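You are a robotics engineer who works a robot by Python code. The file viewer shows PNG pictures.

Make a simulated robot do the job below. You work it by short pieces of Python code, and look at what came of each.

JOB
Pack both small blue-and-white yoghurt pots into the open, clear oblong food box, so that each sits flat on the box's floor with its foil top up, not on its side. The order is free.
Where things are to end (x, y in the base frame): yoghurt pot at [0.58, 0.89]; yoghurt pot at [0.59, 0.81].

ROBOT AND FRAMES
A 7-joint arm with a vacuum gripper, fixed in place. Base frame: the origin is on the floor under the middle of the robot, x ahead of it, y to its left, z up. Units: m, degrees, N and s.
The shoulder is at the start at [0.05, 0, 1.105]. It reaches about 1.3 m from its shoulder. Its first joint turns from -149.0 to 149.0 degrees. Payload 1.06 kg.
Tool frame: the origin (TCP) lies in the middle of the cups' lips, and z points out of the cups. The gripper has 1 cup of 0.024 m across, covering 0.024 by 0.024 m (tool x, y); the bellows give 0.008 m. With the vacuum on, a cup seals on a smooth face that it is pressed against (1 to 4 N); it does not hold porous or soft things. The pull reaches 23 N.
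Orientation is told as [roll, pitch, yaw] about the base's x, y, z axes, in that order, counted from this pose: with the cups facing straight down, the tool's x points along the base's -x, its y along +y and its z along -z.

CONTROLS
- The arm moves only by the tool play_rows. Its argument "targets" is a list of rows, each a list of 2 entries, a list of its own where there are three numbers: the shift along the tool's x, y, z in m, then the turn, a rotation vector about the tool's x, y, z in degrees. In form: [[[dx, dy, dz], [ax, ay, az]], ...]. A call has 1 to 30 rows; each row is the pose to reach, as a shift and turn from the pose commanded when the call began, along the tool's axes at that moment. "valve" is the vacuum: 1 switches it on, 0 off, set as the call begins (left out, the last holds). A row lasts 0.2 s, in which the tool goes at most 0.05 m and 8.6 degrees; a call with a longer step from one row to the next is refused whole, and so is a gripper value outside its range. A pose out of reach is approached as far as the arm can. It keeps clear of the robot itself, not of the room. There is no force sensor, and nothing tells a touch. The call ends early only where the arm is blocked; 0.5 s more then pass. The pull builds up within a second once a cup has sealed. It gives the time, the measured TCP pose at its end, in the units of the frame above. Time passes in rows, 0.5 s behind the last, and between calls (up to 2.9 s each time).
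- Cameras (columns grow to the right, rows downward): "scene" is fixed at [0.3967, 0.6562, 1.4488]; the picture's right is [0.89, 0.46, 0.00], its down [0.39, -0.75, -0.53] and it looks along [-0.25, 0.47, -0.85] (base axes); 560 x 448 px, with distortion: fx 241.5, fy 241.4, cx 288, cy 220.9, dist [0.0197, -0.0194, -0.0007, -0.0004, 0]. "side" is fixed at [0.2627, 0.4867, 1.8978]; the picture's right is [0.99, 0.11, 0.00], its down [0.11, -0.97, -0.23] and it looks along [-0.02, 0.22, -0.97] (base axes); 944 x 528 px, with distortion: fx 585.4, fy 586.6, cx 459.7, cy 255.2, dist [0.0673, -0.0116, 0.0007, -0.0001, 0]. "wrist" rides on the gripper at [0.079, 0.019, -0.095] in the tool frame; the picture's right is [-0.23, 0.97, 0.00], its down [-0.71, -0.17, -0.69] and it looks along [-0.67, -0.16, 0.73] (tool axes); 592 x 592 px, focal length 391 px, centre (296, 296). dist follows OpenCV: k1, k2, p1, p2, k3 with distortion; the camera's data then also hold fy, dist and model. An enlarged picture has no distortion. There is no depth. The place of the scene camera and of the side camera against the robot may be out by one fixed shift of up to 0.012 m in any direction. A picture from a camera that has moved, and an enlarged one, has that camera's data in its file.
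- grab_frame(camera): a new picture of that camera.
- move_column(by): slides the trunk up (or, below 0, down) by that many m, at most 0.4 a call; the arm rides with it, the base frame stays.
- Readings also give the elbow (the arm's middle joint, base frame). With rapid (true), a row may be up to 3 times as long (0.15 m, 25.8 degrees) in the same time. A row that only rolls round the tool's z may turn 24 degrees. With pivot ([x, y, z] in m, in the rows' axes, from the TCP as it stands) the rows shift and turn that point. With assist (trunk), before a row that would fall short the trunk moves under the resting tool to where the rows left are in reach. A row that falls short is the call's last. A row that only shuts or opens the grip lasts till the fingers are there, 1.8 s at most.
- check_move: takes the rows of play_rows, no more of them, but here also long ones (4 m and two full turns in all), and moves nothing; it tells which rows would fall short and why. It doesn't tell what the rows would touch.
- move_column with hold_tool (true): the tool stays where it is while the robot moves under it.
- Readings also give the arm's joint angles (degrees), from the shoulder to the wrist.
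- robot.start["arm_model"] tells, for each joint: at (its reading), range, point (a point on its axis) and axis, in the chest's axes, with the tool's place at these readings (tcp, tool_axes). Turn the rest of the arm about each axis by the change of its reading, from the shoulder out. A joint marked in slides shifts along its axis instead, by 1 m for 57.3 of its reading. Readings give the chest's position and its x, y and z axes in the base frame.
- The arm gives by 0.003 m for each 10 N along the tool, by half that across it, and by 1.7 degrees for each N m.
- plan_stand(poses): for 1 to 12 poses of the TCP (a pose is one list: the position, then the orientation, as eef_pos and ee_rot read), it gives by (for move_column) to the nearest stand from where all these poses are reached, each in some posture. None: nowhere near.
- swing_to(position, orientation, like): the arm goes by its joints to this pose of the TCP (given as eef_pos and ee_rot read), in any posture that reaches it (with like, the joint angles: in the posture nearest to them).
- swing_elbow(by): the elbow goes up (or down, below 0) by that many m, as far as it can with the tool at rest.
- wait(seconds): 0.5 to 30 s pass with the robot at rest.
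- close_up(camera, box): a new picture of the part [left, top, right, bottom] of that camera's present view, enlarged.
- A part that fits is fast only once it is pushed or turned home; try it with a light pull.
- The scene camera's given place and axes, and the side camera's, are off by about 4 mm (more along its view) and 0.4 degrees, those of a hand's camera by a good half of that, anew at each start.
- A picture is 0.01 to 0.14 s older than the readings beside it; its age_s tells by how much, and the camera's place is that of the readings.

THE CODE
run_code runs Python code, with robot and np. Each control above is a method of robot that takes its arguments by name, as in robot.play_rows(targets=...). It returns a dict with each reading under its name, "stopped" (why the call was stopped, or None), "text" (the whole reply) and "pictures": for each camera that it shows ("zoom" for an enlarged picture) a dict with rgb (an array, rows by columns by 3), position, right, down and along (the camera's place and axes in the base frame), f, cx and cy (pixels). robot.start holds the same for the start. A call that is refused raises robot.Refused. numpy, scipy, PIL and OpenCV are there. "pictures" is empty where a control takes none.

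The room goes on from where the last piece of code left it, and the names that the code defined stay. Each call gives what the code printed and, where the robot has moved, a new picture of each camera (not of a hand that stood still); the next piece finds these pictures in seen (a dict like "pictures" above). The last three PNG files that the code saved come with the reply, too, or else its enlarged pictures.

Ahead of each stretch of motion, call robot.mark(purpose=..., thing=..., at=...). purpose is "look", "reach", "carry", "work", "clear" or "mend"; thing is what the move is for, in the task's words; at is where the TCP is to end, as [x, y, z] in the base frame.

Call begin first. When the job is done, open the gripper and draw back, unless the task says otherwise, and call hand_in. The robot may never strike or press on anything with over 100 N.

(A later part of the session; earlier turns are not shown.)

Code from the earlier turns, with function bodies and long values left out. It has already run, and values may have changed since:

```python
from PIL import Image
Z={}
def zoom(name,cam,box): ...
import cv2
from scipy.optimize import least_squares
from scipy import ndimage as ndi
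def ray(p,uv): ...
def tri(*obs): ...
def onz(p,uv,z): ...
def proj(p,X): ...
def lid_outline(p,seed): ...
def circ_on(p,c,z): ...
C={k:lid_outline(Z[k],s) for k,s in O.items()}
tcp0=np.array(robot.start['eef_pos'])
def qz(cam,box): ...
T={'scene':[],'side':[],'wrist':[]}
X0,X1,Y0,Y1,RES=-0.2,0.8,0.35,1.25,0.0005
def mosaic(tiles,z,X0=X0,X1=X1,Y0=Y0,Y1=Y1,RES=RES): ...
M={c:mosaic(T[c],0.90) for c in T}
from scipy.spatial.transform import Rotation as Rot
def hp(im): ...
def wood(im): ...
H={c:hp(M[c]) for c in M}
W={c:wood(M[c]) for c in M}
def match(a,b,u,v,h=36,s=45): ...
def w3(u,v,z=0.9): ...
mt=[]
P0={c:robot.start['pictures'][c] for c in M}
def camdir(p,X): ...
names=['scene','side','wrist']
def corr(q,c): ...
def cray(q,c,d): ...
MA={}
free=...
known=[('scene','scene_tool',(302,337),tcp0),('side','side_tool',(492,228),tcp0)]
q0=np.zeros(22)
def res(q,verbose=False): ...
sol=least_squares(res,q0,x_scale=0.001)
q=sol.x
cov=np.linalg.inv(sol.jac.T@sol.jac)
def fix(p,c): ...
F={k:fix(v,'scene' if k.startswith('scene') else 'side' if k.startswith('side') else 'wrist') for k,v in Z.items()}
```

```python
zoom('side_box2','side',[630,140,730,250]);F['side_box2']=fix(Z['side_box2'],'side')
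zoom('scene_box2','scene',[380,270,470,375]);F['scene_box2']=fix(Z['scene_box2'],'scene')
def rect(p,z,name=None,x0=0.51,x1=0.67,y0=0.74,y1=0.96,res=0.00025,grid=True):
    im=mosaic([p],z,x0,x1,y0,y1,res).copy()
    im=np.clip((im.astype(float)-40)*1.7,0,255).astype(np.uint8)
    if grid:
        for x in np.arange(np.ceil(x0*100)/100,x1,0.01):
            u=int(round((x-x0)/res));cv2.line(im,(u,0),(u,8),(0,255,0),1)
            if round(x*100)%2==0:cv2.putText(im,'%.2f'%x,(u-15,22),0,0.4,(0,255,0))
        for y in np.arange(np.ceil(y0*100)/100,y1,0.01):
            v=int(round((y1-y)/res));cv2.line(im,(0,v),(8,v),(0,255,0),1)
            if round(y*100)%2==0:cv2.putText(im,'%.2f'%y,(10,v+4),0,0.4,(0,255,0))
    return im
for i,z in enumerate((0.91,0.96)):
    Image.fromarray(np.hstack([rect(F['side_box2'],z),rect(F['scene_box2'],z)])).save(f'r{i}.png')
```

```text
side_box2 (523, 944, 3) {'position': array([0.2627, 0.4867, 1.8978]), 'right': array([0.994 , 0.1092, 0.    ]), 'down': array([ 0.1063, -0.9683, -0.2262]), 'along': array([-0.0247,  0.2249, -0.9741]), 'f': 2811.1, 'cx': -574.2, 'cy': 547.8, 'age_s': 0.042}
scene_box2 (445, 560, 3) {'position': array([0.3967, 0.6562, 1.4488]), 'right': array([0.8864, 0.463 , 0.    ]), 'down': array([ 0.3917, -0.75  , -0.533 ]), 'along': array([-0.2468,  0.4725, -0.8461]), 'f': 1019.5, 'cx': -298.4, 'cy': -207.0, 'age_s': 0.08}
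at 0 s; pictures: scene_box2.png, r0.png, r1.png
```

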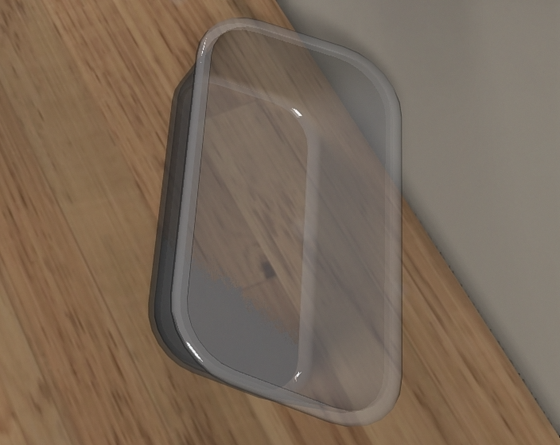

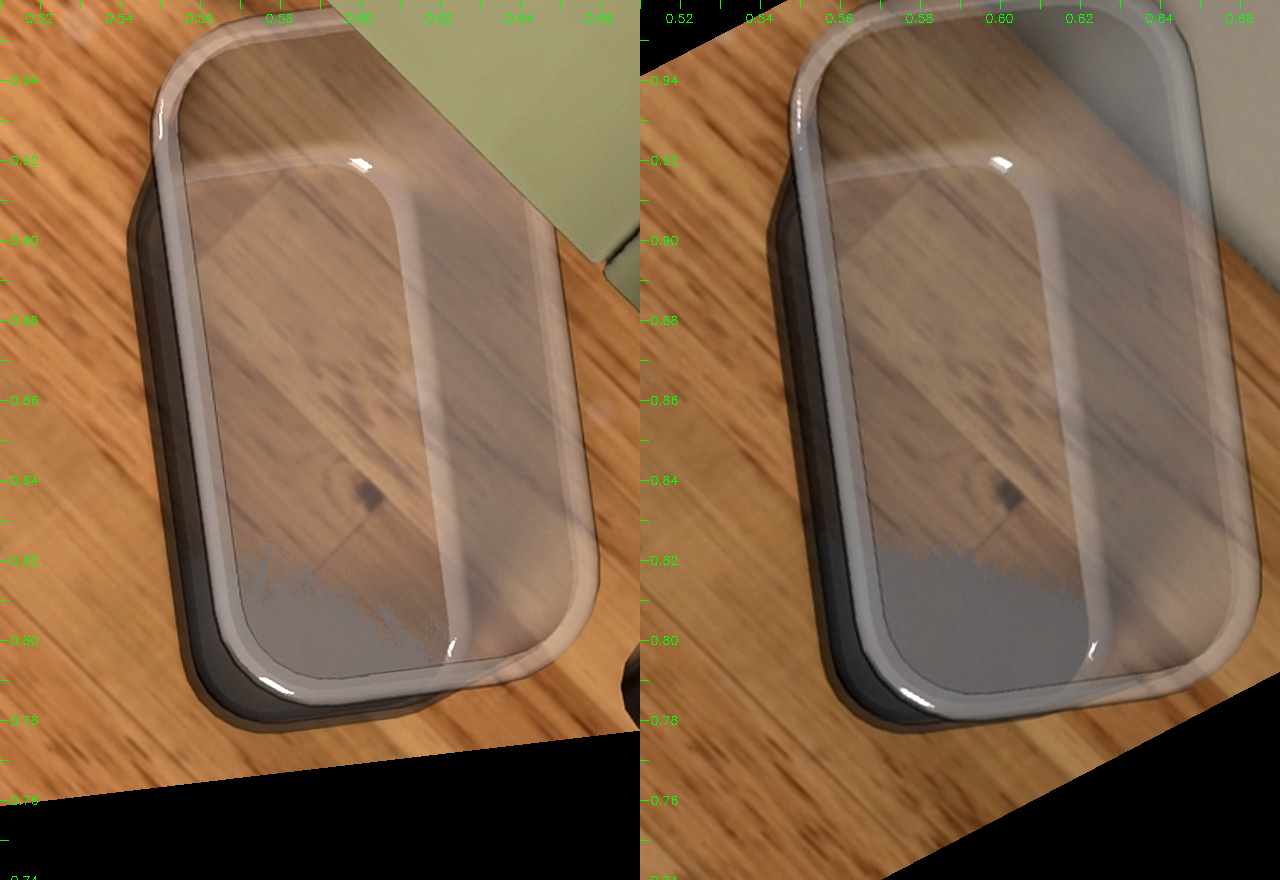

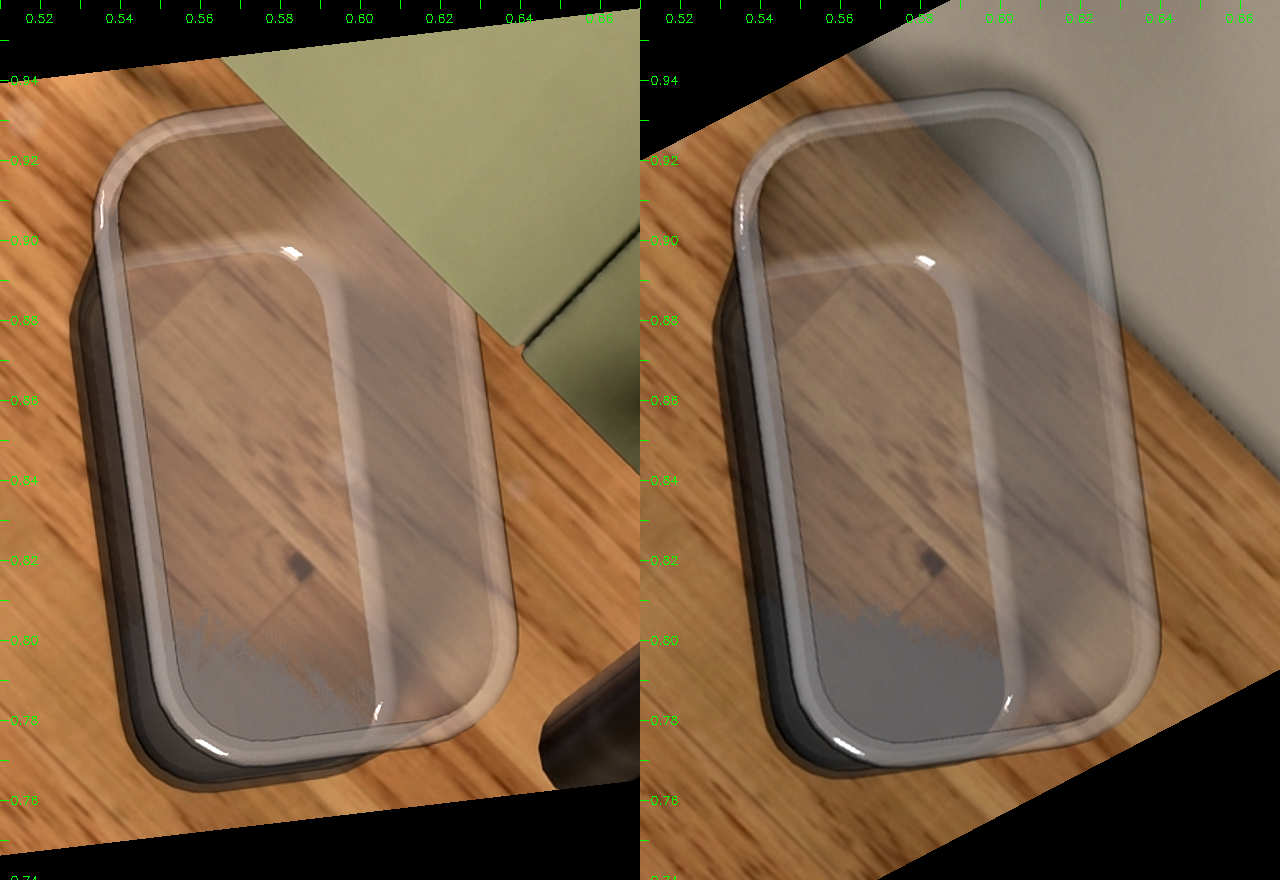

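```python
zoom('scene_wrist','scene',[30,0,180,120]);F['scene_wrist']=fix(Z['scene_wrist'],'scene')
zoom('side_wrist','side',[120,0,300,100]);F['side_wrist']=fix(Z['side_wrist'],'side')
zoom('scene_wall','scene',[330,140,560,330]);F['scene_wall']=fix(Z['scene_wall'],'scene')
for k in('scene_wrist','side_wrist'):
    im=F[k]['rgb'].copy()
    im=(255*(im/255.)**0.55).astype(np.uint8)
    pts=[tcp0+[0,0,h] for h in(0,0.05,0.1,0.128,0.193)]+[P0['wrist']['position']]
    for uv in proj(F[k],np.array(pts)): cv2.circle(im,tuple(int(a) for a in uv),3,(0,255,0),-1)
    Image.fromarray(im).resize((im.shape[1]*3//2,im.shape[0]*3//2),Image.LANCZOS).save(k+'.png')
```

```text
scene_wrist (445, 560, 3) {'position': array([0.3967, 0.6562, 1.4488]), 'right': array([0.8864, 0.463 , 0.    ]), 'down': array([ 0.3917, -0.75  , -0.533 ]), 'along': array([-0.2468,  0.4725, -0.8461]), 'f': 820.7, 'cx': 921.8, 'cy': 786.2, 'age_s': 0.08}
side_wrist (523, 944, 3) {'position': array([0.2627, 0.4867, 1.8978]), 'right': array([0.994 , 0.1092, 0.    ]), 'down': array([ 0.1063, -0.9683, -0.2262]), 'along': array([-0.0247,  0.2249, -0.9741]), 'f': 3078.4, 'cx': 1757.4, 'cy': 1318.9, 'age_s': 0.042}
scene_wall (445, 560, 3) {'position': array([0.3967, 0.6562, 1.4488]), 'right': array([0.8864, 0.463 , 0.    ]), 'down': array([ 0.3917, -0.75  , -0.533 ]), 'along': array([-0.2468,  0.4725, -0.8461]), 'f': 557.7, 'cx': -88.2, 'cy': 188.3, 'age_s': 0.08}
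at 0 s; pictures: scene_wall.png, scene_wrist.png, side_wrist.png
```

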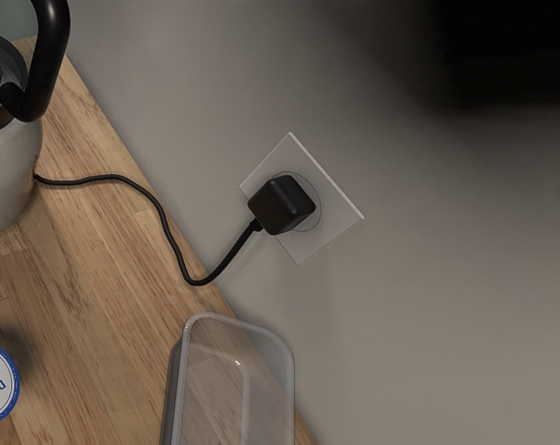

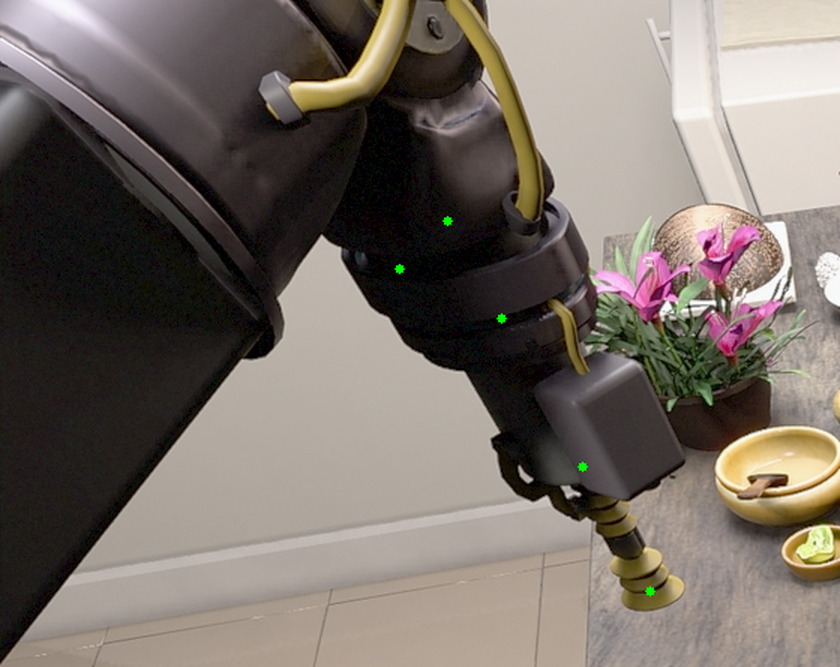

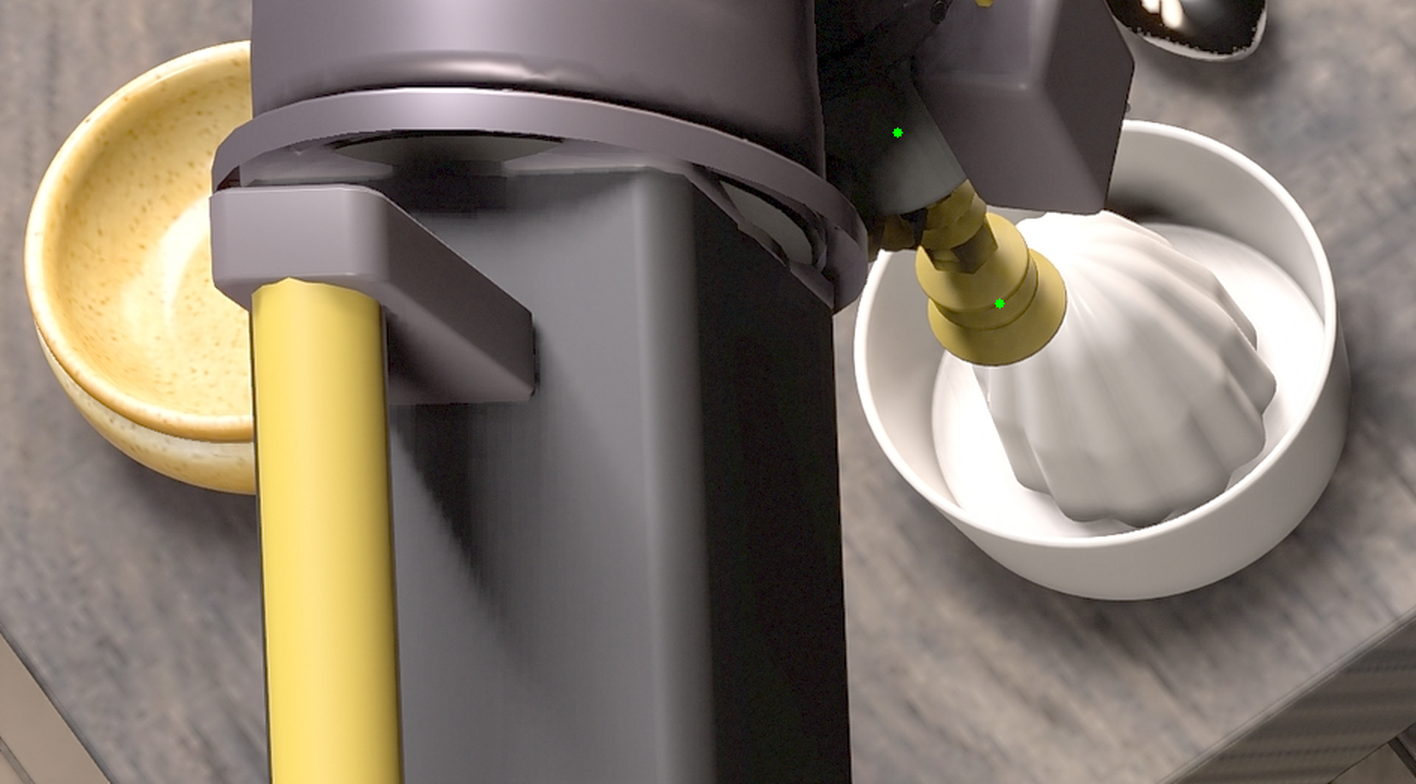

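```python
zc=q[18]
p=F['scene_wall']
wp=np.array([onz(p,uv,zc) for uv in[(66,56),(140,172),(222,298),(318,443)]]);print(wp.round(4))
t=wp[-1,:2]-wp[0,:2];t/=np.linalg.norm(t);nw=np.array([-t[1],t[0]]);dw=(wp[:,:2]@nw);print(nw,dw);dw=dw.mean()
def onwall(p,uv,off=0):
    o,d=ray(p,uv);return o+d*(dw-off-o[:2]@nw)/(d[:2]@nw)
far=np.array([0.5814,0.889]);near=np.array([0.5906,0.815])
for uv in[(290,132),(364,217),(298,265),(239,188)]:
    X=onwall(p,uv,0.005);print('plate',X.round(3),'along wall from far slot',((X[:2]-far)@t).round(3))
print('far slot wall dist',dw-far@nw)
S=fix(P0['scene'],'scene');D=fix(P0['side'],'side');Wr=fix(P0['wrist'],'wrist')
print('blender top knob/lid', tri((S,(311,171)),(D,(510,62))))
print('jug rim',tri((S,(186,202)),(D,(353,145)),(Wr,(215,345))))
b=onz(D,(505,110),zc);print('blender base',b)
print('blender lid', [onz(S,(323,75),z).round(3) for z in(1.2,1.25,1.3)])
print(robot.plan_stand(poses=[[0.39,0.774,0.97,0,0,0],[0.581,0.889,0.972,0,0,0],[0.581,0.889,1.06,0,0,0],[0.347,0.614,0.99,0,0,0]])['text'])
```

```text
[[0.3223 1.2314 0.9081]
 [0.4603 1.093  0.9081]
 [0.5752 0.9799 0.9081]
 [0.6773 0.8813 0.9081]]
[0.70217237 0.71200699] [1.10306803 1.1013853  1.10155345 1.10306803]
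plate [0.528 1.02  1.107] along wall from far slot -0.13
plate [0.584 0.965 1.107] along wall from far slot -0.052
plate [0.584 0.965 1.028] along wall from far slot -0.051
plate [0.528 1.02  1.027] along wall from far slot -0.13
far slot wall dist 0.061051468282705024
blender top knob/lid (array([0.27570075, 0.9809063 , 1.08786494]), [0.0012, 0.0012])
jug rim (array([0.05259467, 0.83254177, 1.03696337]), [0.0089, 0.0097, 0.0022])
blender base [0.28062194 0.99614416 0.90811938]
blender lid [array([0.229, 1.116, 1.2  ]), array([0.262, 1.023, 1.25 ]), array([0.296, 0.93 , 1.3  ])]
by: 0.1
at 0 s; pictures: scene, wrist, side
```

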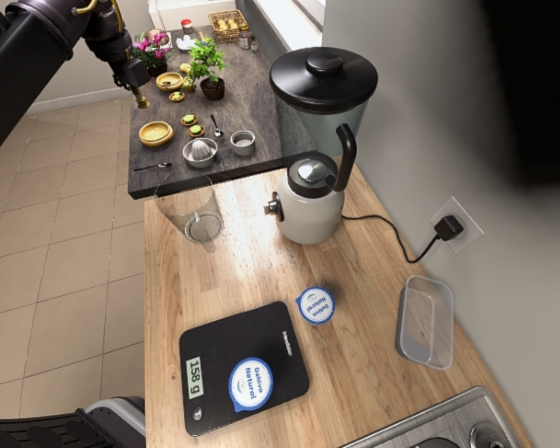

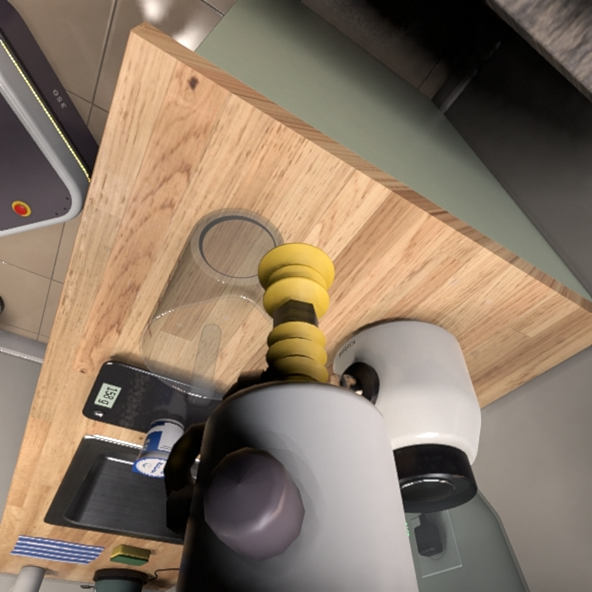

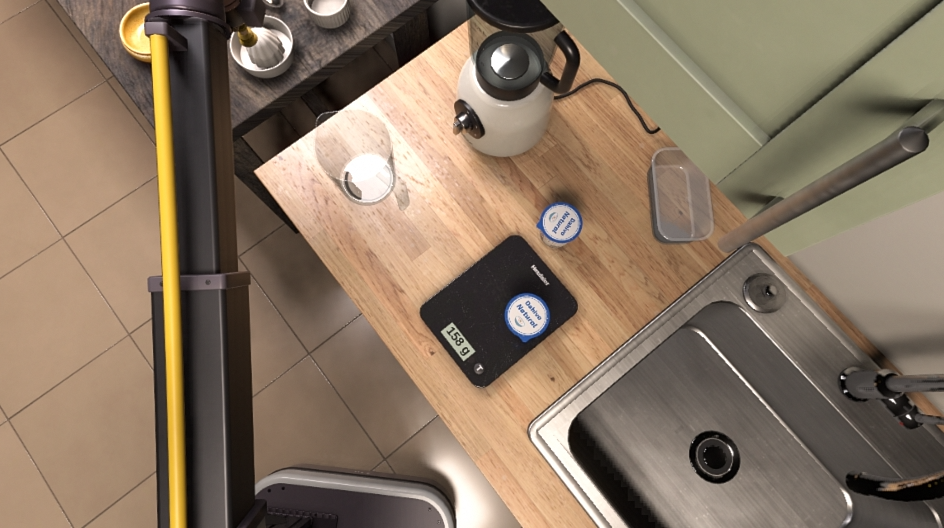

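```python
cmd=tcp0.copy()
def rows_for(pts,c=None):
    c=cmd if c is None else c
    return [[[float(-(p[0]-c[0])),float(p[1]-c[1]),float(-(p[2]-c[2]))],[0,0,0]] for p in pts]
pts=[[0.2,0.80,1.13],[0.39,0.774,1.03],[0.39,0.774,0.97],[0.39,0.774,1.06],[0.581,0.889,1.06],[0.581,0.889,0.972],[0.581,0.889,1.05],[0.347,0.614,1.05],[0.347,0.614,0.99],[0.347,0.614,1.05],[0.591,0.815,1.05],[0.591,0.815,0.972]]
print(robot.check_move(targets=rows_for(pts))['text'])
for p in pts: print(p,robot.plan_stand(poses=[list(p)+[0,0,0]])['text'])
```

```text
every row is in reach
[0.2, 0.8, 1.13] by: 0.0
[0.39, 0.774, 1.03] by: 0.0
[0.39, 0.774, 0.97] by: 0.0
[0.39, 0.774, 1.06] by: 0.0
[0.581, 0.889, 1.06] by: 0.1
[0.581, 0.889, 0.972] by: 0.0
[0.581, 0.889, 1.05] by: 0.1
[0.347, 0.614, 1.05] by: 0.0
[0.347, 0.614, 0.99] by: 0.0
[0.347, 0.614, 1.05] by: 0.0
[0.591, 0.815, 1.05] by: 0.0
[0.591, 0.815, 0.972] by: 0.0
at 0 s; pictures: scene, wrist, side
```

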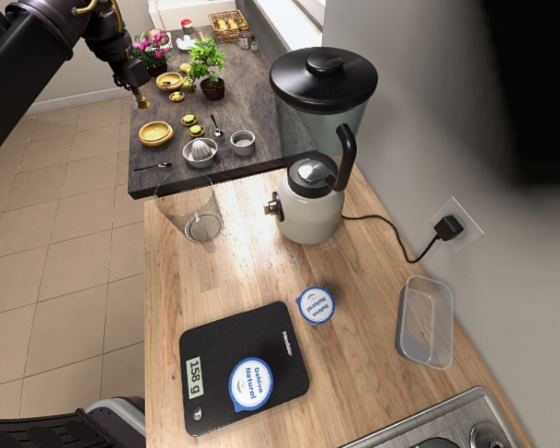

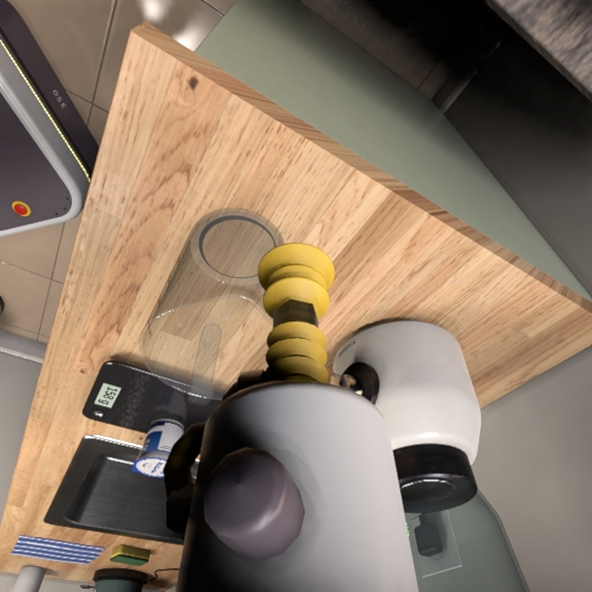

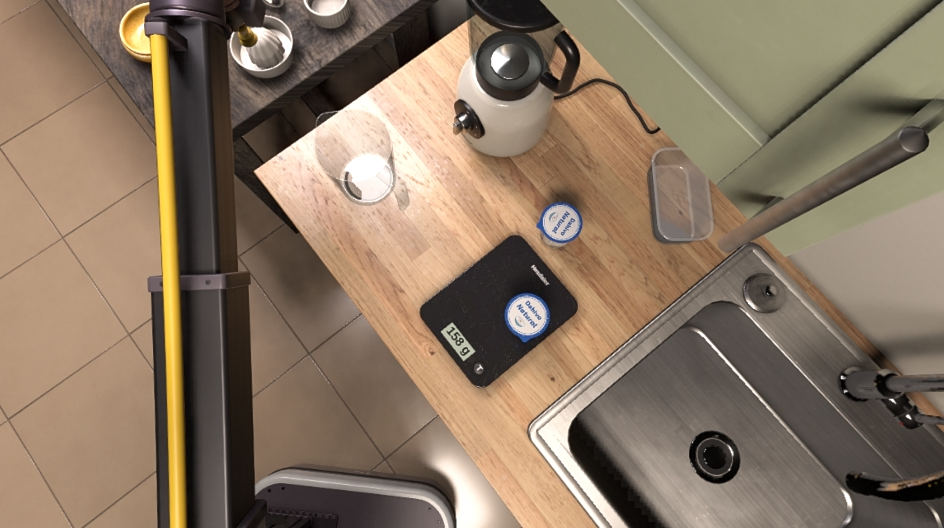

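```python
def bez(*P,n=400):
    P=np.array(P,float);s=np.linspace(0,1,n)[:,None]
    from math import comb
    k=len(P)-1
    return sum(comb(k,i)*s**i*(1-s)**(k-i)*P[i] for i in range(k+1))
def timed(curve,vmax=0.044,acc=0.014,dec=0.010):
    d=np.r_[0,np.cumsum(np.linalg.norm(np.diff(curve,axis=0),axis=1))];L=d[-1]
    for n in range(1,31):
        v=np.array([min(vmax,acc*(i+1),dec*(n-i)) for i in range(n)])
        if v.sum()>=L:break
    s=np.cumsum(v)*L/v.sum()
    return np.stack([np.interp(s,d,curve[:,k]) for k in range(3)],1)
def go(pts,valve=None):
    global cmd,last
    kw={} if valve is None else {'valve':valve}
    last=robot.play_rows(targets=rows_for(pts),**kw)
    cmd=np.array(pts[-1],float)
    print(len(pts),'rows; cmd',cmd.round(4),'| pos',last['eef_pos'],last['ee_rot'],'stopped',last['stopped'],'| joints',last['joint angles'],'chest',last['chest position'])
    return last
A=np.array([0.3898,0.7744,0.975]);B=np.array([0.3472,0.6143,0.994])
pre=A+[0,0,0.04]
path=timed(bez(cmd,[0.15,0.80,1.15],[0.385,0.775,1.13],pre));print(path.round(3))
robot.mark(purpose='reach',thing='yoghurt pot on the counter',at=[float(a) for a in A])
go(path)
```

```text
[[-0.081  0.928  1.149]
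 [-0.057  0.915  1.149]
 [-0.021  0.897  1.149]
 [ 0.018  0.88   1.148]
 [ 0.058  0.863  1.146]
 [ 0.097  0.848  1.144]
 [ 0.138  0.834  1.14 ]
 [ 0.178  0.821  1.136]
 [ 0.219  0.809  1.129]
 [ 0.259  0.799  1.121]
 [ 0.299  0.79   1.108]
 [ 0.337  0.782  1.091]
 [ 0.367  0.777  1.067]
 [ 0.383  0.775  1.043]
 [ 0.389  0.775  1.025]
 [ 0.39   0.774  1.015]]
16 rows; cmd [0.3898 0.7744 1.015 ] | pos [0.3911, 0.7749, 1.0149] [-0.1, 0.1, 0.1] stopped None | joints [-66.3, 96.9, 10.7, 10.7, 0.0, -96.9, 66.2] chest [0.0002, 0.0003, 1.1045]
at 4 s; pictures: scene, wrist, side
```

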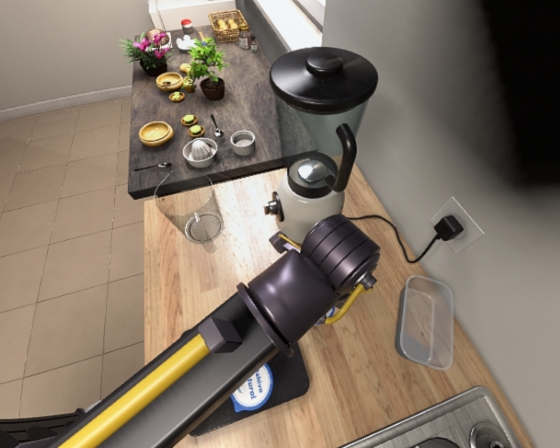

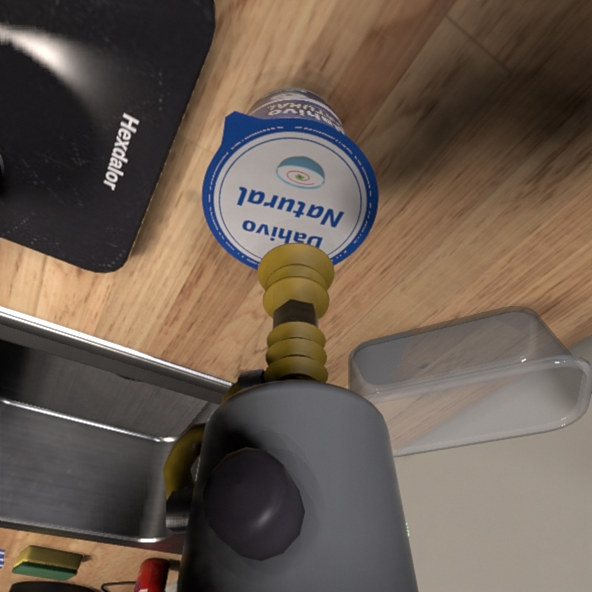

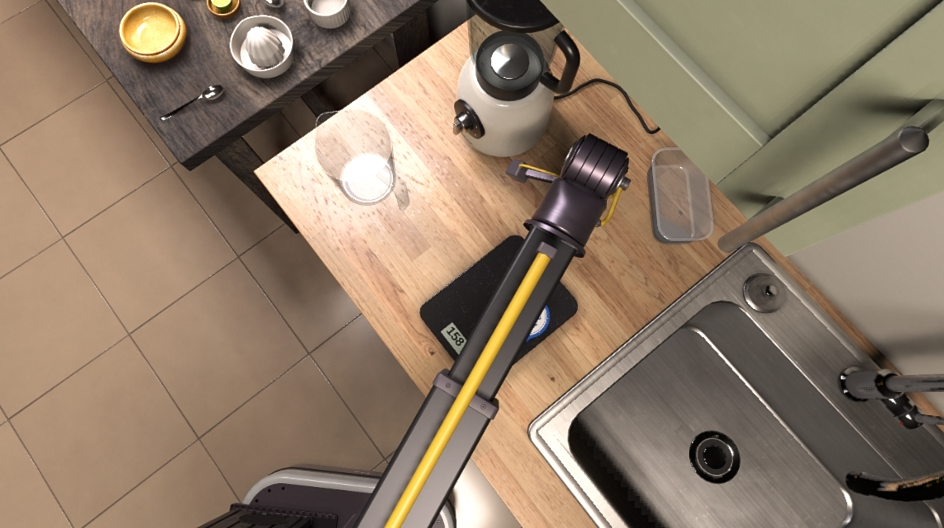

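```python
zoom('wr_A','wrist',[180,70,400,290]);zoom('wr_box','wrist',[335,250,592,507]);zoom('side_w2','side',[495,115,655,265])
tcp1=np.array(last['eef_pos'])
print(seen['wrist']['position'])
p=fix(Z['side_w2'],'side');im=p['rgb'].copy()
wc=tcp1+[0,0,0.193]
for r_ in(0.04,0.05,0.06):
    a=np.linspace(0,2*np.pi,60)
    uv=proj(p,wc+r_*np.stack([np.cos(a),np.sin(a),0*a],1))
    cv2.polylines(im,[uv.astype(np.int32)],True,(0,255,0),1)
Image.fromarray(im).save('side_w2.png')
```

```text
wr_A (592, 592, 3) {'position': array([0.3107, 0.7939, 1.1113]), 'right': array([ 2.344e-01,  9.722e-01, -3.000e-04]), 'down': array([ 0.7086, -0.1707,  0.6846]), 'along': array([ 0.6655, -0.1607, -0.7288]), 'f': 1053.1, 'cx': 312.1, 'cy': 608.1, 'age_s': 0.051}
wr_box (592, 592, 3) {'position': array([0.3107, 0.7939, 1.1113]), 'right': array([ 2.344e-01,  9.722e-01, -3.000e-04]), 'down': array([ 0.7086, -0.1707,  0.6846]), 'along': array([ 0.6655, -0.1607, -0.7288]), 'f': 901.5, 'cx': -89.8, 'cy': 106.0, 'age_s': 0.051}
side_w2 (523, 944, 3) {'position': array([0.2627, 0.4867, 1.8978]), 'right': array([0.994 , 0.1092, 0.    ]), 'down': array([ 0.1063, -0.9683, -0.2262]), 'along': array([-0.0247,  0.2249, -0.9741]), 'f': 2051.8, 'cx': 70.4, 'cy': 488.6, 'age_s': 0.074}
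[0.3107 0.7939 1.1113]
at 4 s; pictures: wr_A.png, wr_box.png, side_w2.png
```

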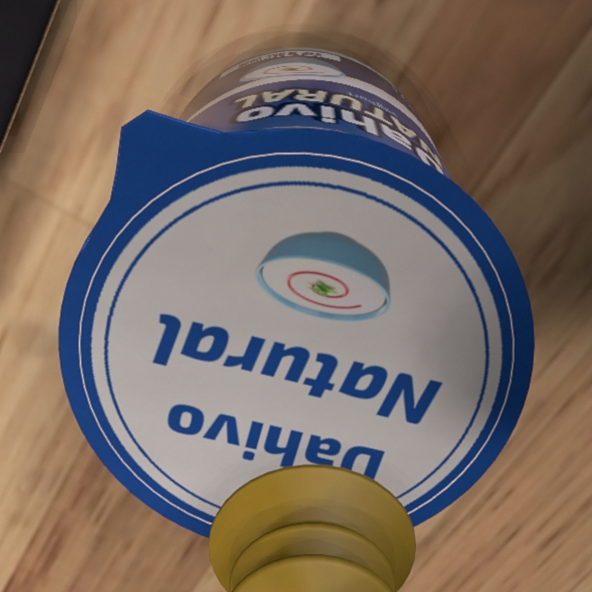

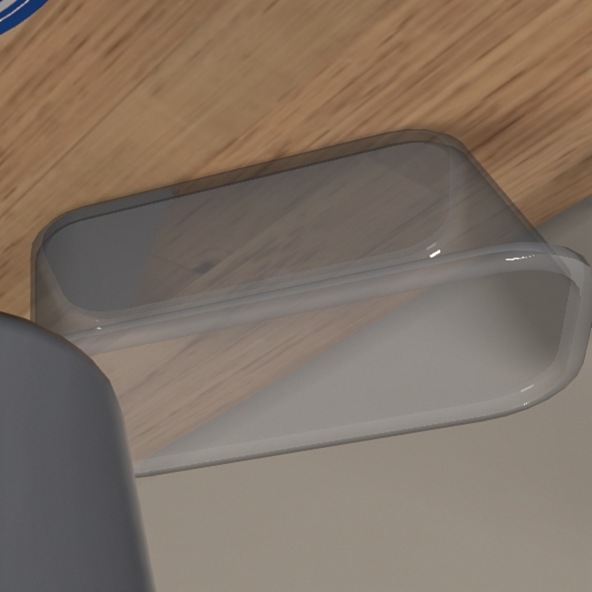

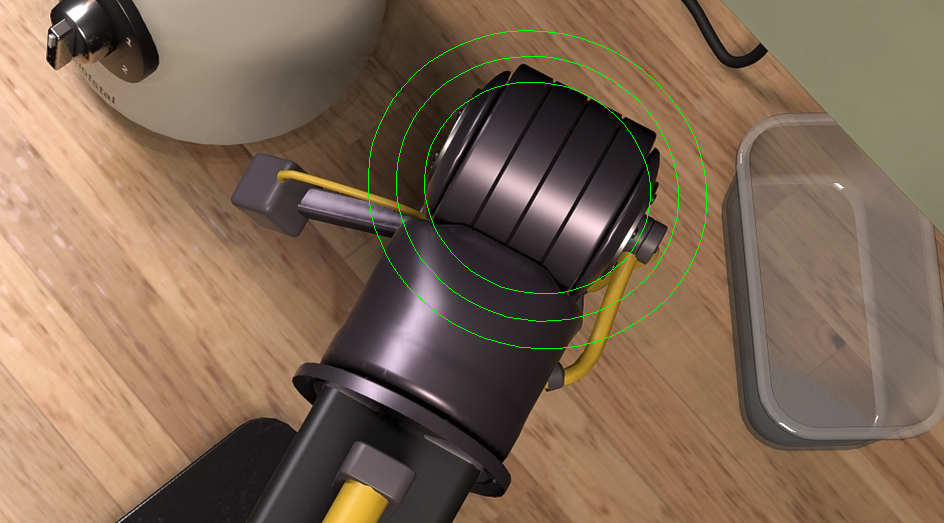

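```python
def blue_edge(p,seed,excl=None):
    im=p['rgb'].astype(int)
    blue=(im[...,2]-im[...,0]>25)&(im[...,0]<60)
    return blue
p=Z['wr_A']
# radial edge search of the lid's outer edge
def lid_edge(p,c0,angs,r0,r1):
    im=p['rgb'].astype(np.float32);s=(im[...,2]-im[...,0])/(im.sum(2)+30)
    out=[]
    for a in np.radians(angs):
        r=np.arange(r0,r1,0.25);u=c0[0]+r*np.cos(a);v=c0[1]+r*np.sin(a)
        g=ndi.map_coordinates(s,[v,u],order=1,mode='nearest')
        k=np.where(g>0.12)[0]
        if len(k) and k[-1]<len(r)-2: out.append((u[k[-1]],v[k[-1]]))
    return np.array(out)
eA=lid_edge(p,(297,338),np.r_[np.arange(-48,55,2),np.arange(120,200,2)],150,270)
for nm,pp in(('raw',p),('fixed',fix(p,'wrist'))):
    for z in(0.970,0.9725,0.975,0.9775,0.98):
        a=circ_on(pp,np.repeat(eA,3,0),z);print(nm,z,a[0].round(4),round(a[1],5))
    print('green',tri((F['scene_A'],(263,180)),(F['side_A'],(438,218)),(pp,(322,288))))
    print('cup',proj(pp,tcp1))
    pb=Z['wr_box'] if nm=='raw' else fix(Z['wr_box'],'wrist')
    print('knot',tri((F['scene_box'],(249,272)),(F['side_box'],(457,332)),(pb,(204,268))))
T['wrist2']=[qz('wrist',[x,y,x+165,y+165]) for x in range(0,450,140) for y in range(0,430,140)]
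M2=mosaic([fix(t_,'wrist') for t_ in T['wrist2']],zc)
M1=mosaic([fix(t_,'side') for t_ in T['side']],zc)
H['w2']=hp(M2);H['s2']=hp(M1);W['s2']=wood(M1)
mm=[]
for v in range(400,1500,30):
    for u in range(800,1800,30):
        m=match('s2','w2',u,v,h=28,s=20)
        if m: mm.append((*w3(u,v)[:2],(m[0]-u)*RES,-(m[1]-v)*RES,m[2]))
mm=np.array(mm);print(len(mm));print(mm[::max(1,len(mm)//25)].round(4))
```

```text
raw 0.97 [0.3914 0.7719 0.0357] 4e-05
raw 0.9725 [0.39   0.7723 0.0351] 4e-05
raw 0.975 [0.3885 0.7727 0.0345] 4e-05
raw 0.9775 [0.3871 0.7731 0.0338] 4e-05
raw 0.98 [0.3857 0.7735 0.0332] 4e-05
green (array([0.37741715, 0.78058602, 0.97554062]), [0.0009, 0.0007, 0.0016])
cup [[315.4455836  560.09609031]]
knot (array([0.60284656, 0.83671541, 0.9079953 ]), [0.0002, 0.0005, 0.0007])
fixed 0.97 [0.3916 0.7721 0.0363] 3e-05
fixed 0.9725 [0.3902 0.7725 0.0357] 3e-05
fixed 0.975 [0.3887 0.7729 0.035 ] 3e-05
fixed 0.9775 [0.3873 0.7733 0.0344] 3e-05
fixed 0.98 [0.3859 0.7737 0.0338] 3e-05
green (array([0.37748377, 0.78074122, 0.97525915]), [0.0008, 0.0007, 0.0014])
cup [[313.86436165 554.24815937]]
knot (array([0.6024772 , 0.83652849, 0.9091448 ]), [0.0, 0.0003, 0.0003])
106
[[ 4.850e-01  9.150e-01  1.000e-03 -1.000e-03  7.032e-01]
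 [ 4.550e-01  9.000e-01 -9.000e-04  5.000e-04  9.780e-01]
 [ 5.150e-01  9.000e-01 -3.000e-04  6.000e-04  9.730e-01]
 [ 3.800e-01  8.850e-01 -1.300e-03  2.000e-04  7.858e-01]
 [ 4.700e-01  8.850e-01 -1.000e-03  4.000e-04  9.733e-01]
 [ 5.300e-01  8.850e-01  9.000e-04 -7.000e-04  9.387e-01]
 [ 4.400e-01  8.700e-01 -1.000e-03 -0.000e+00  9.348e-01]
 [ 5.000e-01  8.700e-01 -3.000e-04  1.000e-04  9.803e-01]
 [ 4.400e-01  8.550e-01 -1.200e-03 -2.000e-04  9.303e-01]
 [ 5.000e-01  8.550e-01 -6.000e-04 -2.000e-04  8.391e-01]
 [ 4.550e-01  8.400e-01 -8.000e-04 -3.000e-04  9.570e-01]
 [ 5.150e-01  8.400e-01 -2.000e-04 -6.000e-04  7.259e-01]
 [ 4.700e-01  8.250e-01 -7.000e-04 -7.000e-04  9.096e-01]
 [ 5.300e-01  8.250e-01 -1.000e-04 -7.000e-04  9.567e-01]
 [ 5.300e-01  8.100e-01 -1.000e-04 -1.000e-03  9.821e-01]
 [ 5.450e-01  7.800e-01  5.000e-04 -1.400e-03  8.819e-01]
 [ 5.000e-01  7.050e-01 -7.000e-04 -2.100e-03  9.612e-01]
 [ 4.700e-01  6.900e-01 -1.100e-03 -2.100e-03  9.648e-01]
 [ 5.300e-01  6.900e-01 -6.000e-04 -2.100e-03  9.904e-01]
 [ 4.850e-01  6.750e-01 -1.200e-03 -2.200e-03  9.545e-01]
 [ 5.450e-01  6.750e-01 -6.000e-04 -2.200e-03  9.843e-01]
 [ 5.000e-01  6.600e-01 -1.200e-03 -2.200e-03  9.870e-01]
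 [ 4.700e-01  6.450e-01 -1.100e-03 -2.500e-03  7.484e-01]
 [ 5.300e-01  6.450e-01 -1.000e-03 -2.100e-03  9.765e-01]
 [ 5.150e-01  6.300e-01 -9.000e-04 -2.400e-03  8.433e-01]
 [ 4.550e-01  6.000e-01 -1.000e-03 -3.100e-03  8.441e-01]
 [ 4.550e-01  5.850e-01 -1.500e-03 -3.000e-03  8.653e-01]]
at 4 s; pictures: 105_zoom.png, 106_zoom.png, 107_zoom.png
```

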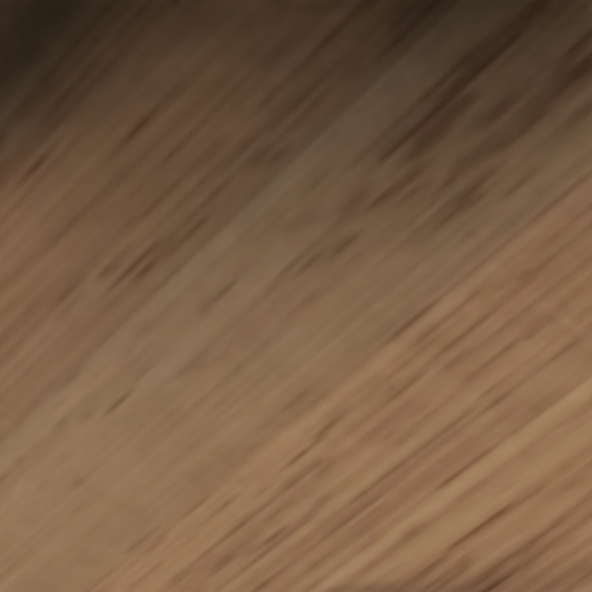

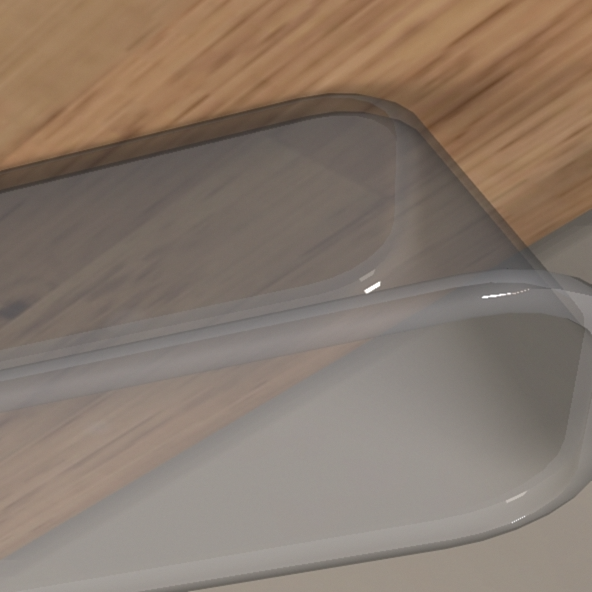

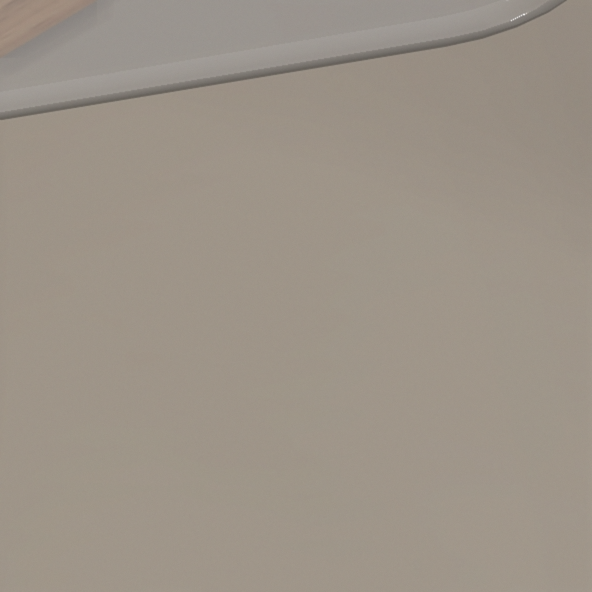

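```python
def unfix_dir(c,pos,X):
    t,R=corr(q,c);d=X-(pos+t);d/=np.linalg.norm(d);return R.T@d
W2=Z['wr_A']['position']
MA2=(np.array([unfix_dir('side',P0['side']['position'],np.r_[m[:2],zc]) for m in mm]),np.array([unfix_dir('wrist',W2,np.r_[m[0]+m[2],m[1]+m[3],zc]) for m in mm]))
free2=[[('scene','scene_A',(263,180)),('side','side_A',(438,218)),('wrist','wr_A',(322,288))],free[1]]
cup_edge=[(209,543),(416,545),(312,464),(250,480),(375,482)]
def res2(x,verbose=False):
    z=x[18];r=[]
    sets=[('scene',*MA['scene'],P0['scene']['position']),('wrist',*MA['wrist'],P0['wrist']['position']),('wrist',*MA2,W2+x[22:25])]
    for b,da,db,pos in sets:
        o1,d1=cray(x,'side',da);t,R=corr(x,b);o2=pos+t;d2=db@R.T
        p1=o1+d1*((z-o1[2])/d1[:,2])[:,None];p2=o2+d2*((z-o2[2])/d2[:,2])[:,None]
        e=(p1-p2)[:,:2]/(o1[2]-z);r+=list((e/0.0007).ravel())
        if verbose: print(b,np.median(np.linalg.norm(e,axis=1)))
    def rr(c,k,uv):
        o,d=ray(Z[k],uv);t,R=corr(x,c);return o+t+(x[22:25] if k=='wr_A' else 0),R@d
    for f in free2:
        A_=np.zeros((3,3));bb=np.zeros(3);L=[]
        for c,k,uv in f:
            o,d=rr(c,k,uv);Mx=np.eye(3)-np.outer(d,d);A_+=Mx;bb+=Mx@o;L.append((o,Mx))
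        X=np.linalg.solve(A_,bb)
        for o,Mx in L:r+=list(Mx@(X-o)/0.0004)
        if verbose: print(X,[np.linalg.norm(Mx@(X-o)).round(4) for o,Mx in L])
    for c,k,uv,X in known:
        o,d=rr(c,k,uv);e=(np.eye(3)-np.outer(d,d))@(X-o);r+=list(e/0.001)
        if verbose: print(c,e.round(4))
    for uv in cup_edge:
        o,d=rr('wrist','wr_A',uv);o=o-x[22:25];X=o+d*(tcp1[2]-o[2])/d[2];e=np.linalg.norm((X-tcp1)[:2])-0.012;r.append(e/0.0004)
        if verbose: print('cup',round(e,4))
    sh=x[19:22];pr=[]
    for k,c in enumerate(names[:2]):
        Bm=np.array([P0[c]['right'],P0[c]['down'],P0[c]['along']])
        pr+=list(Bm@(x[6*k:6*k+3]-sh)/np.array([.003,.003,.006]))+list(x[6*k+3:6*k+6]/np.radians(.3))
    pr+=list(x[12:15]/0.002)+list(x[15:18]/np.radians(.2))+list(sh/0.005)+list(x[22:25]/0.0006)
    r=np.array(r);r=np.sign(r)*np.sqrt(2*np.log1p(r**2/2))
    return np.r_[r,pr]
s2=least_squares(res2,np.r_[q,0,0,0],x_scale=0.001);res2(s2.x,True);print(s2.x.round(4))
q_old=q.copy();q=s2.x;zc=q[18]
F={k:fix(v,'scene' if k.startswith('scene') else 'side' if k.startswith('side') else 'wrist') for k,v in Z.items()}
for n in 'AB':
    best=min(((np.linalg.norm(circ_on(F['scene_'+n],C['scene_'+n],z)[0][:2]-circ_on(F['side_'+n],C['side_'+n],z)[0][:2]),z) for z in np.arange(0.965,1.005,0.001)))
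    print(n,best,circ_on(F['scene_'+n],C['scene_'+n],best[1])[0],circ_on(F['side_'+n],C['side_'+n],best[1])[0])
for z in(0.972,0.974,0.976,0.978): print(z,circ_on(F['wr_A'],np.repeat(eA,3,0),z)[0],circ_on(F['side_A'],C['side_A'],z)[0])
```

```text
scene 0.000249915030838341
wrist 0.0003034645862306738
wrist 0.0002826067066469425
[0.37618742 0.78054752 0.97696382] [np.float64(0.0002), np.float64(0.0002), np.float64(0.0002)]
[0.33553494 0.60506572 0.99527085] [np.float64(0.0001), np.float64(0.0002), np.float64(0.0001)]
scene [-0.0005 -0.0004  0.0004]
side [-0.0002  0.0002  0.0002]
cup 0.0005
cup 0.0007
cup 0.0
cup 0.0001
cup -0.0
[-3.300e-03 -1.700e-03 -1.600e-03 -6.100e-03  5.400e-03 -2.900e-03
 -4.300e-03 -7.000e-04 -9.300e-03  4.700e-03  2.800e-03  6.300e-03
  7.000e-04  6.000e-04  2.900e-03  2.000e-03  3.500e-03 -5.200e-03
  9.098e-01 -3.300e-03 -1.200e-03 -3.100e-03 -2.000e-04  4.000e-04
 -1.400e-03]
A (np.float64(0.00011146527313225593), np.float64(0.976)) [0.38798261 0.7739177  0.03411416] [0.38803086 0.77401818 0.03414292]
B (np.float64(9.175729065060089e-05), np.float64(0.995)) [0.34517704 0.61450642 0.03425148] [0.34508554 0.61451328 0.03426779]
0.972 [0.39180932 0.77232981 0.03584329] [0.38859907 0.77528074 0.03429253]
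0.974 [0.39067871 0.7726418  0.03533904] [0.38831496 0.77464946 0.03421772]
0.976 [0.38954809 0.77295378 0.03483479] [0.38803086 0.77401818 0.03414292]
0.978 [0.38841747 0.77326577 0.03433054] [0.38774675 0.77338691 0.03406811]
at 4 s; pictures: none, as the robot has not moved
```

```python
A=np.array([0.3883,0.7736,0.9768]);B=np.array([0.3452,0.6145,0.9952])
for uv in[(372,352),(400,380),(450,393),(490,384)]:
    X=onz(F['side_A'],uv,zc+0.001);print('base r side',np.linalg.norm((X-A)[:2]).round(4))
for uv in[(250,55),(300,46),(350,58)]:
    X=onz(F['wr_A'],uv,zc+0.001);print('base r wrist',np.linalg.norm((X-A)[:2]).round(4))
def rrect(c,ang,hl,hw,r,z):
    u=np.array([-np.sin(np.radians(ang)),np.cos(np.radians(ang))]);w=np.array([u[1],-u[0]]);P=[]
    for sx,sy,a0 in((1,1,0),(-1,1,90),(-1,-1,180),(1,-1,270)):
        for a in np.radians(np.linspace(a0,a0+90,12)):
            P.append(np.r_[c+w*(sx*(hw-r)+r*np.cos(a))+u*(sy*(hl-r)+r*np.sin(a)),z])
    return np.array(P)
def circle(c,r,z):
    a=np.linspace(0,2*np.pi,80);return np.stack([c[0]+r*np.cos(a),c[1]+r*np.sin(a),np.full(80,z)],1)
def draw(p,curves,name,scale=2,gain=1.5):
    im=cv2.resize(np.clip((p['rgb'].astype(float)-25)*gain,0,255).astype(np.uint8),None,fx=scale,fy=scale,interpolation=cv2.INTER_CUBIC)
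    for P,col in curves:
        cv2.polylines(im,[(proj(p,P)*scale*16).astype(np.int32)],True,col,1,cv2.LINE_AA,4)
    Image.fromarray(im).save(name)
# outer rim points picked in the pictures
rim={'scene_box2':[(171,300),(183,170),(194,60),(205,30),(240,18),(300,33),(350,49),(385,72),(400,110),(402,250),(401,380),(385,416),(350,426),(290,406),(230,384),(185,352)],
     'wr_box':[(140,476),(300,447),(450,421),(520,408),(575,380)]}
def sd(P,c,ang,hl,hw,r):
    u=np.array([-np.sin(np.radians(ang)),np.cos(np.radians(ang))]);w=np.array([u[1],-u[0]])
    a=np.abs((P-c)@w)-(hw-r);b=np.abs((P-c)@u)-(hl-r)
    return np.hypot(np.maximum(a,0),np.maximum(b,0))+np.minimum(np.maximum(a,b),0)-r
def rb(x):
    return np.concatenate([sd(np.array([onz(F[k],uv,x[6])[:2] for uv in v]),x[:2],*x[2:6]) for k,v in rim.items()])
sb=least_squares(rb,[0.585,0.852,7,0.083,0.046,0.022,0.96],x_scale=[1,1,1000,1,1,1,1]);print(sb.x.round(4),sb.fun.round(4))
bc=sb.x[:2];ang=sb.x[2];ub=np.array([-np.sin(np.radians(ang)),np.cos(np.radians(ang))])
cur=[(rrect(bc,ang,*sb.x[3:7]),(0,255,0)),(rrect(bc,ang,0.067,0.0305,0.013,zc+0.002),(255,255,0)),(circle(bc+0.0375*ub,0.026,zc+0.002),(255,0,0)),(circle(bc-0.0375*ub,0.026,zc+0.002),(255,0,0))]
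draw(F['scene_box2'],cur,'o1.png');draw(F['wr_box'],cur,'o2.png');draw(F['side_box2'],cur,'o3.png')
```

```text
base r side 0.0249
base r side 0.0251
base r side 0.0252
base r side 0.026
base r wrist 0.0257
base r wrist 0.0255
base r wrist 0.0252
[0.5803 0.848  7.927  0.0806 0.0453 0.0236 0.9707] [-0.0001  0.0003  0.0003 -0.0009 -0.0011  0.0001 -0.0002  0.0007  0.0002
  0.0005 -0.0003 -0.0009 -0.0003  0.0001  0.0002  0.0007  0.0009 -0.0005
 -0.0009 -0.0001  0.0013]
at 4 s; pictures: o1.png, o2.png, o3.png
```

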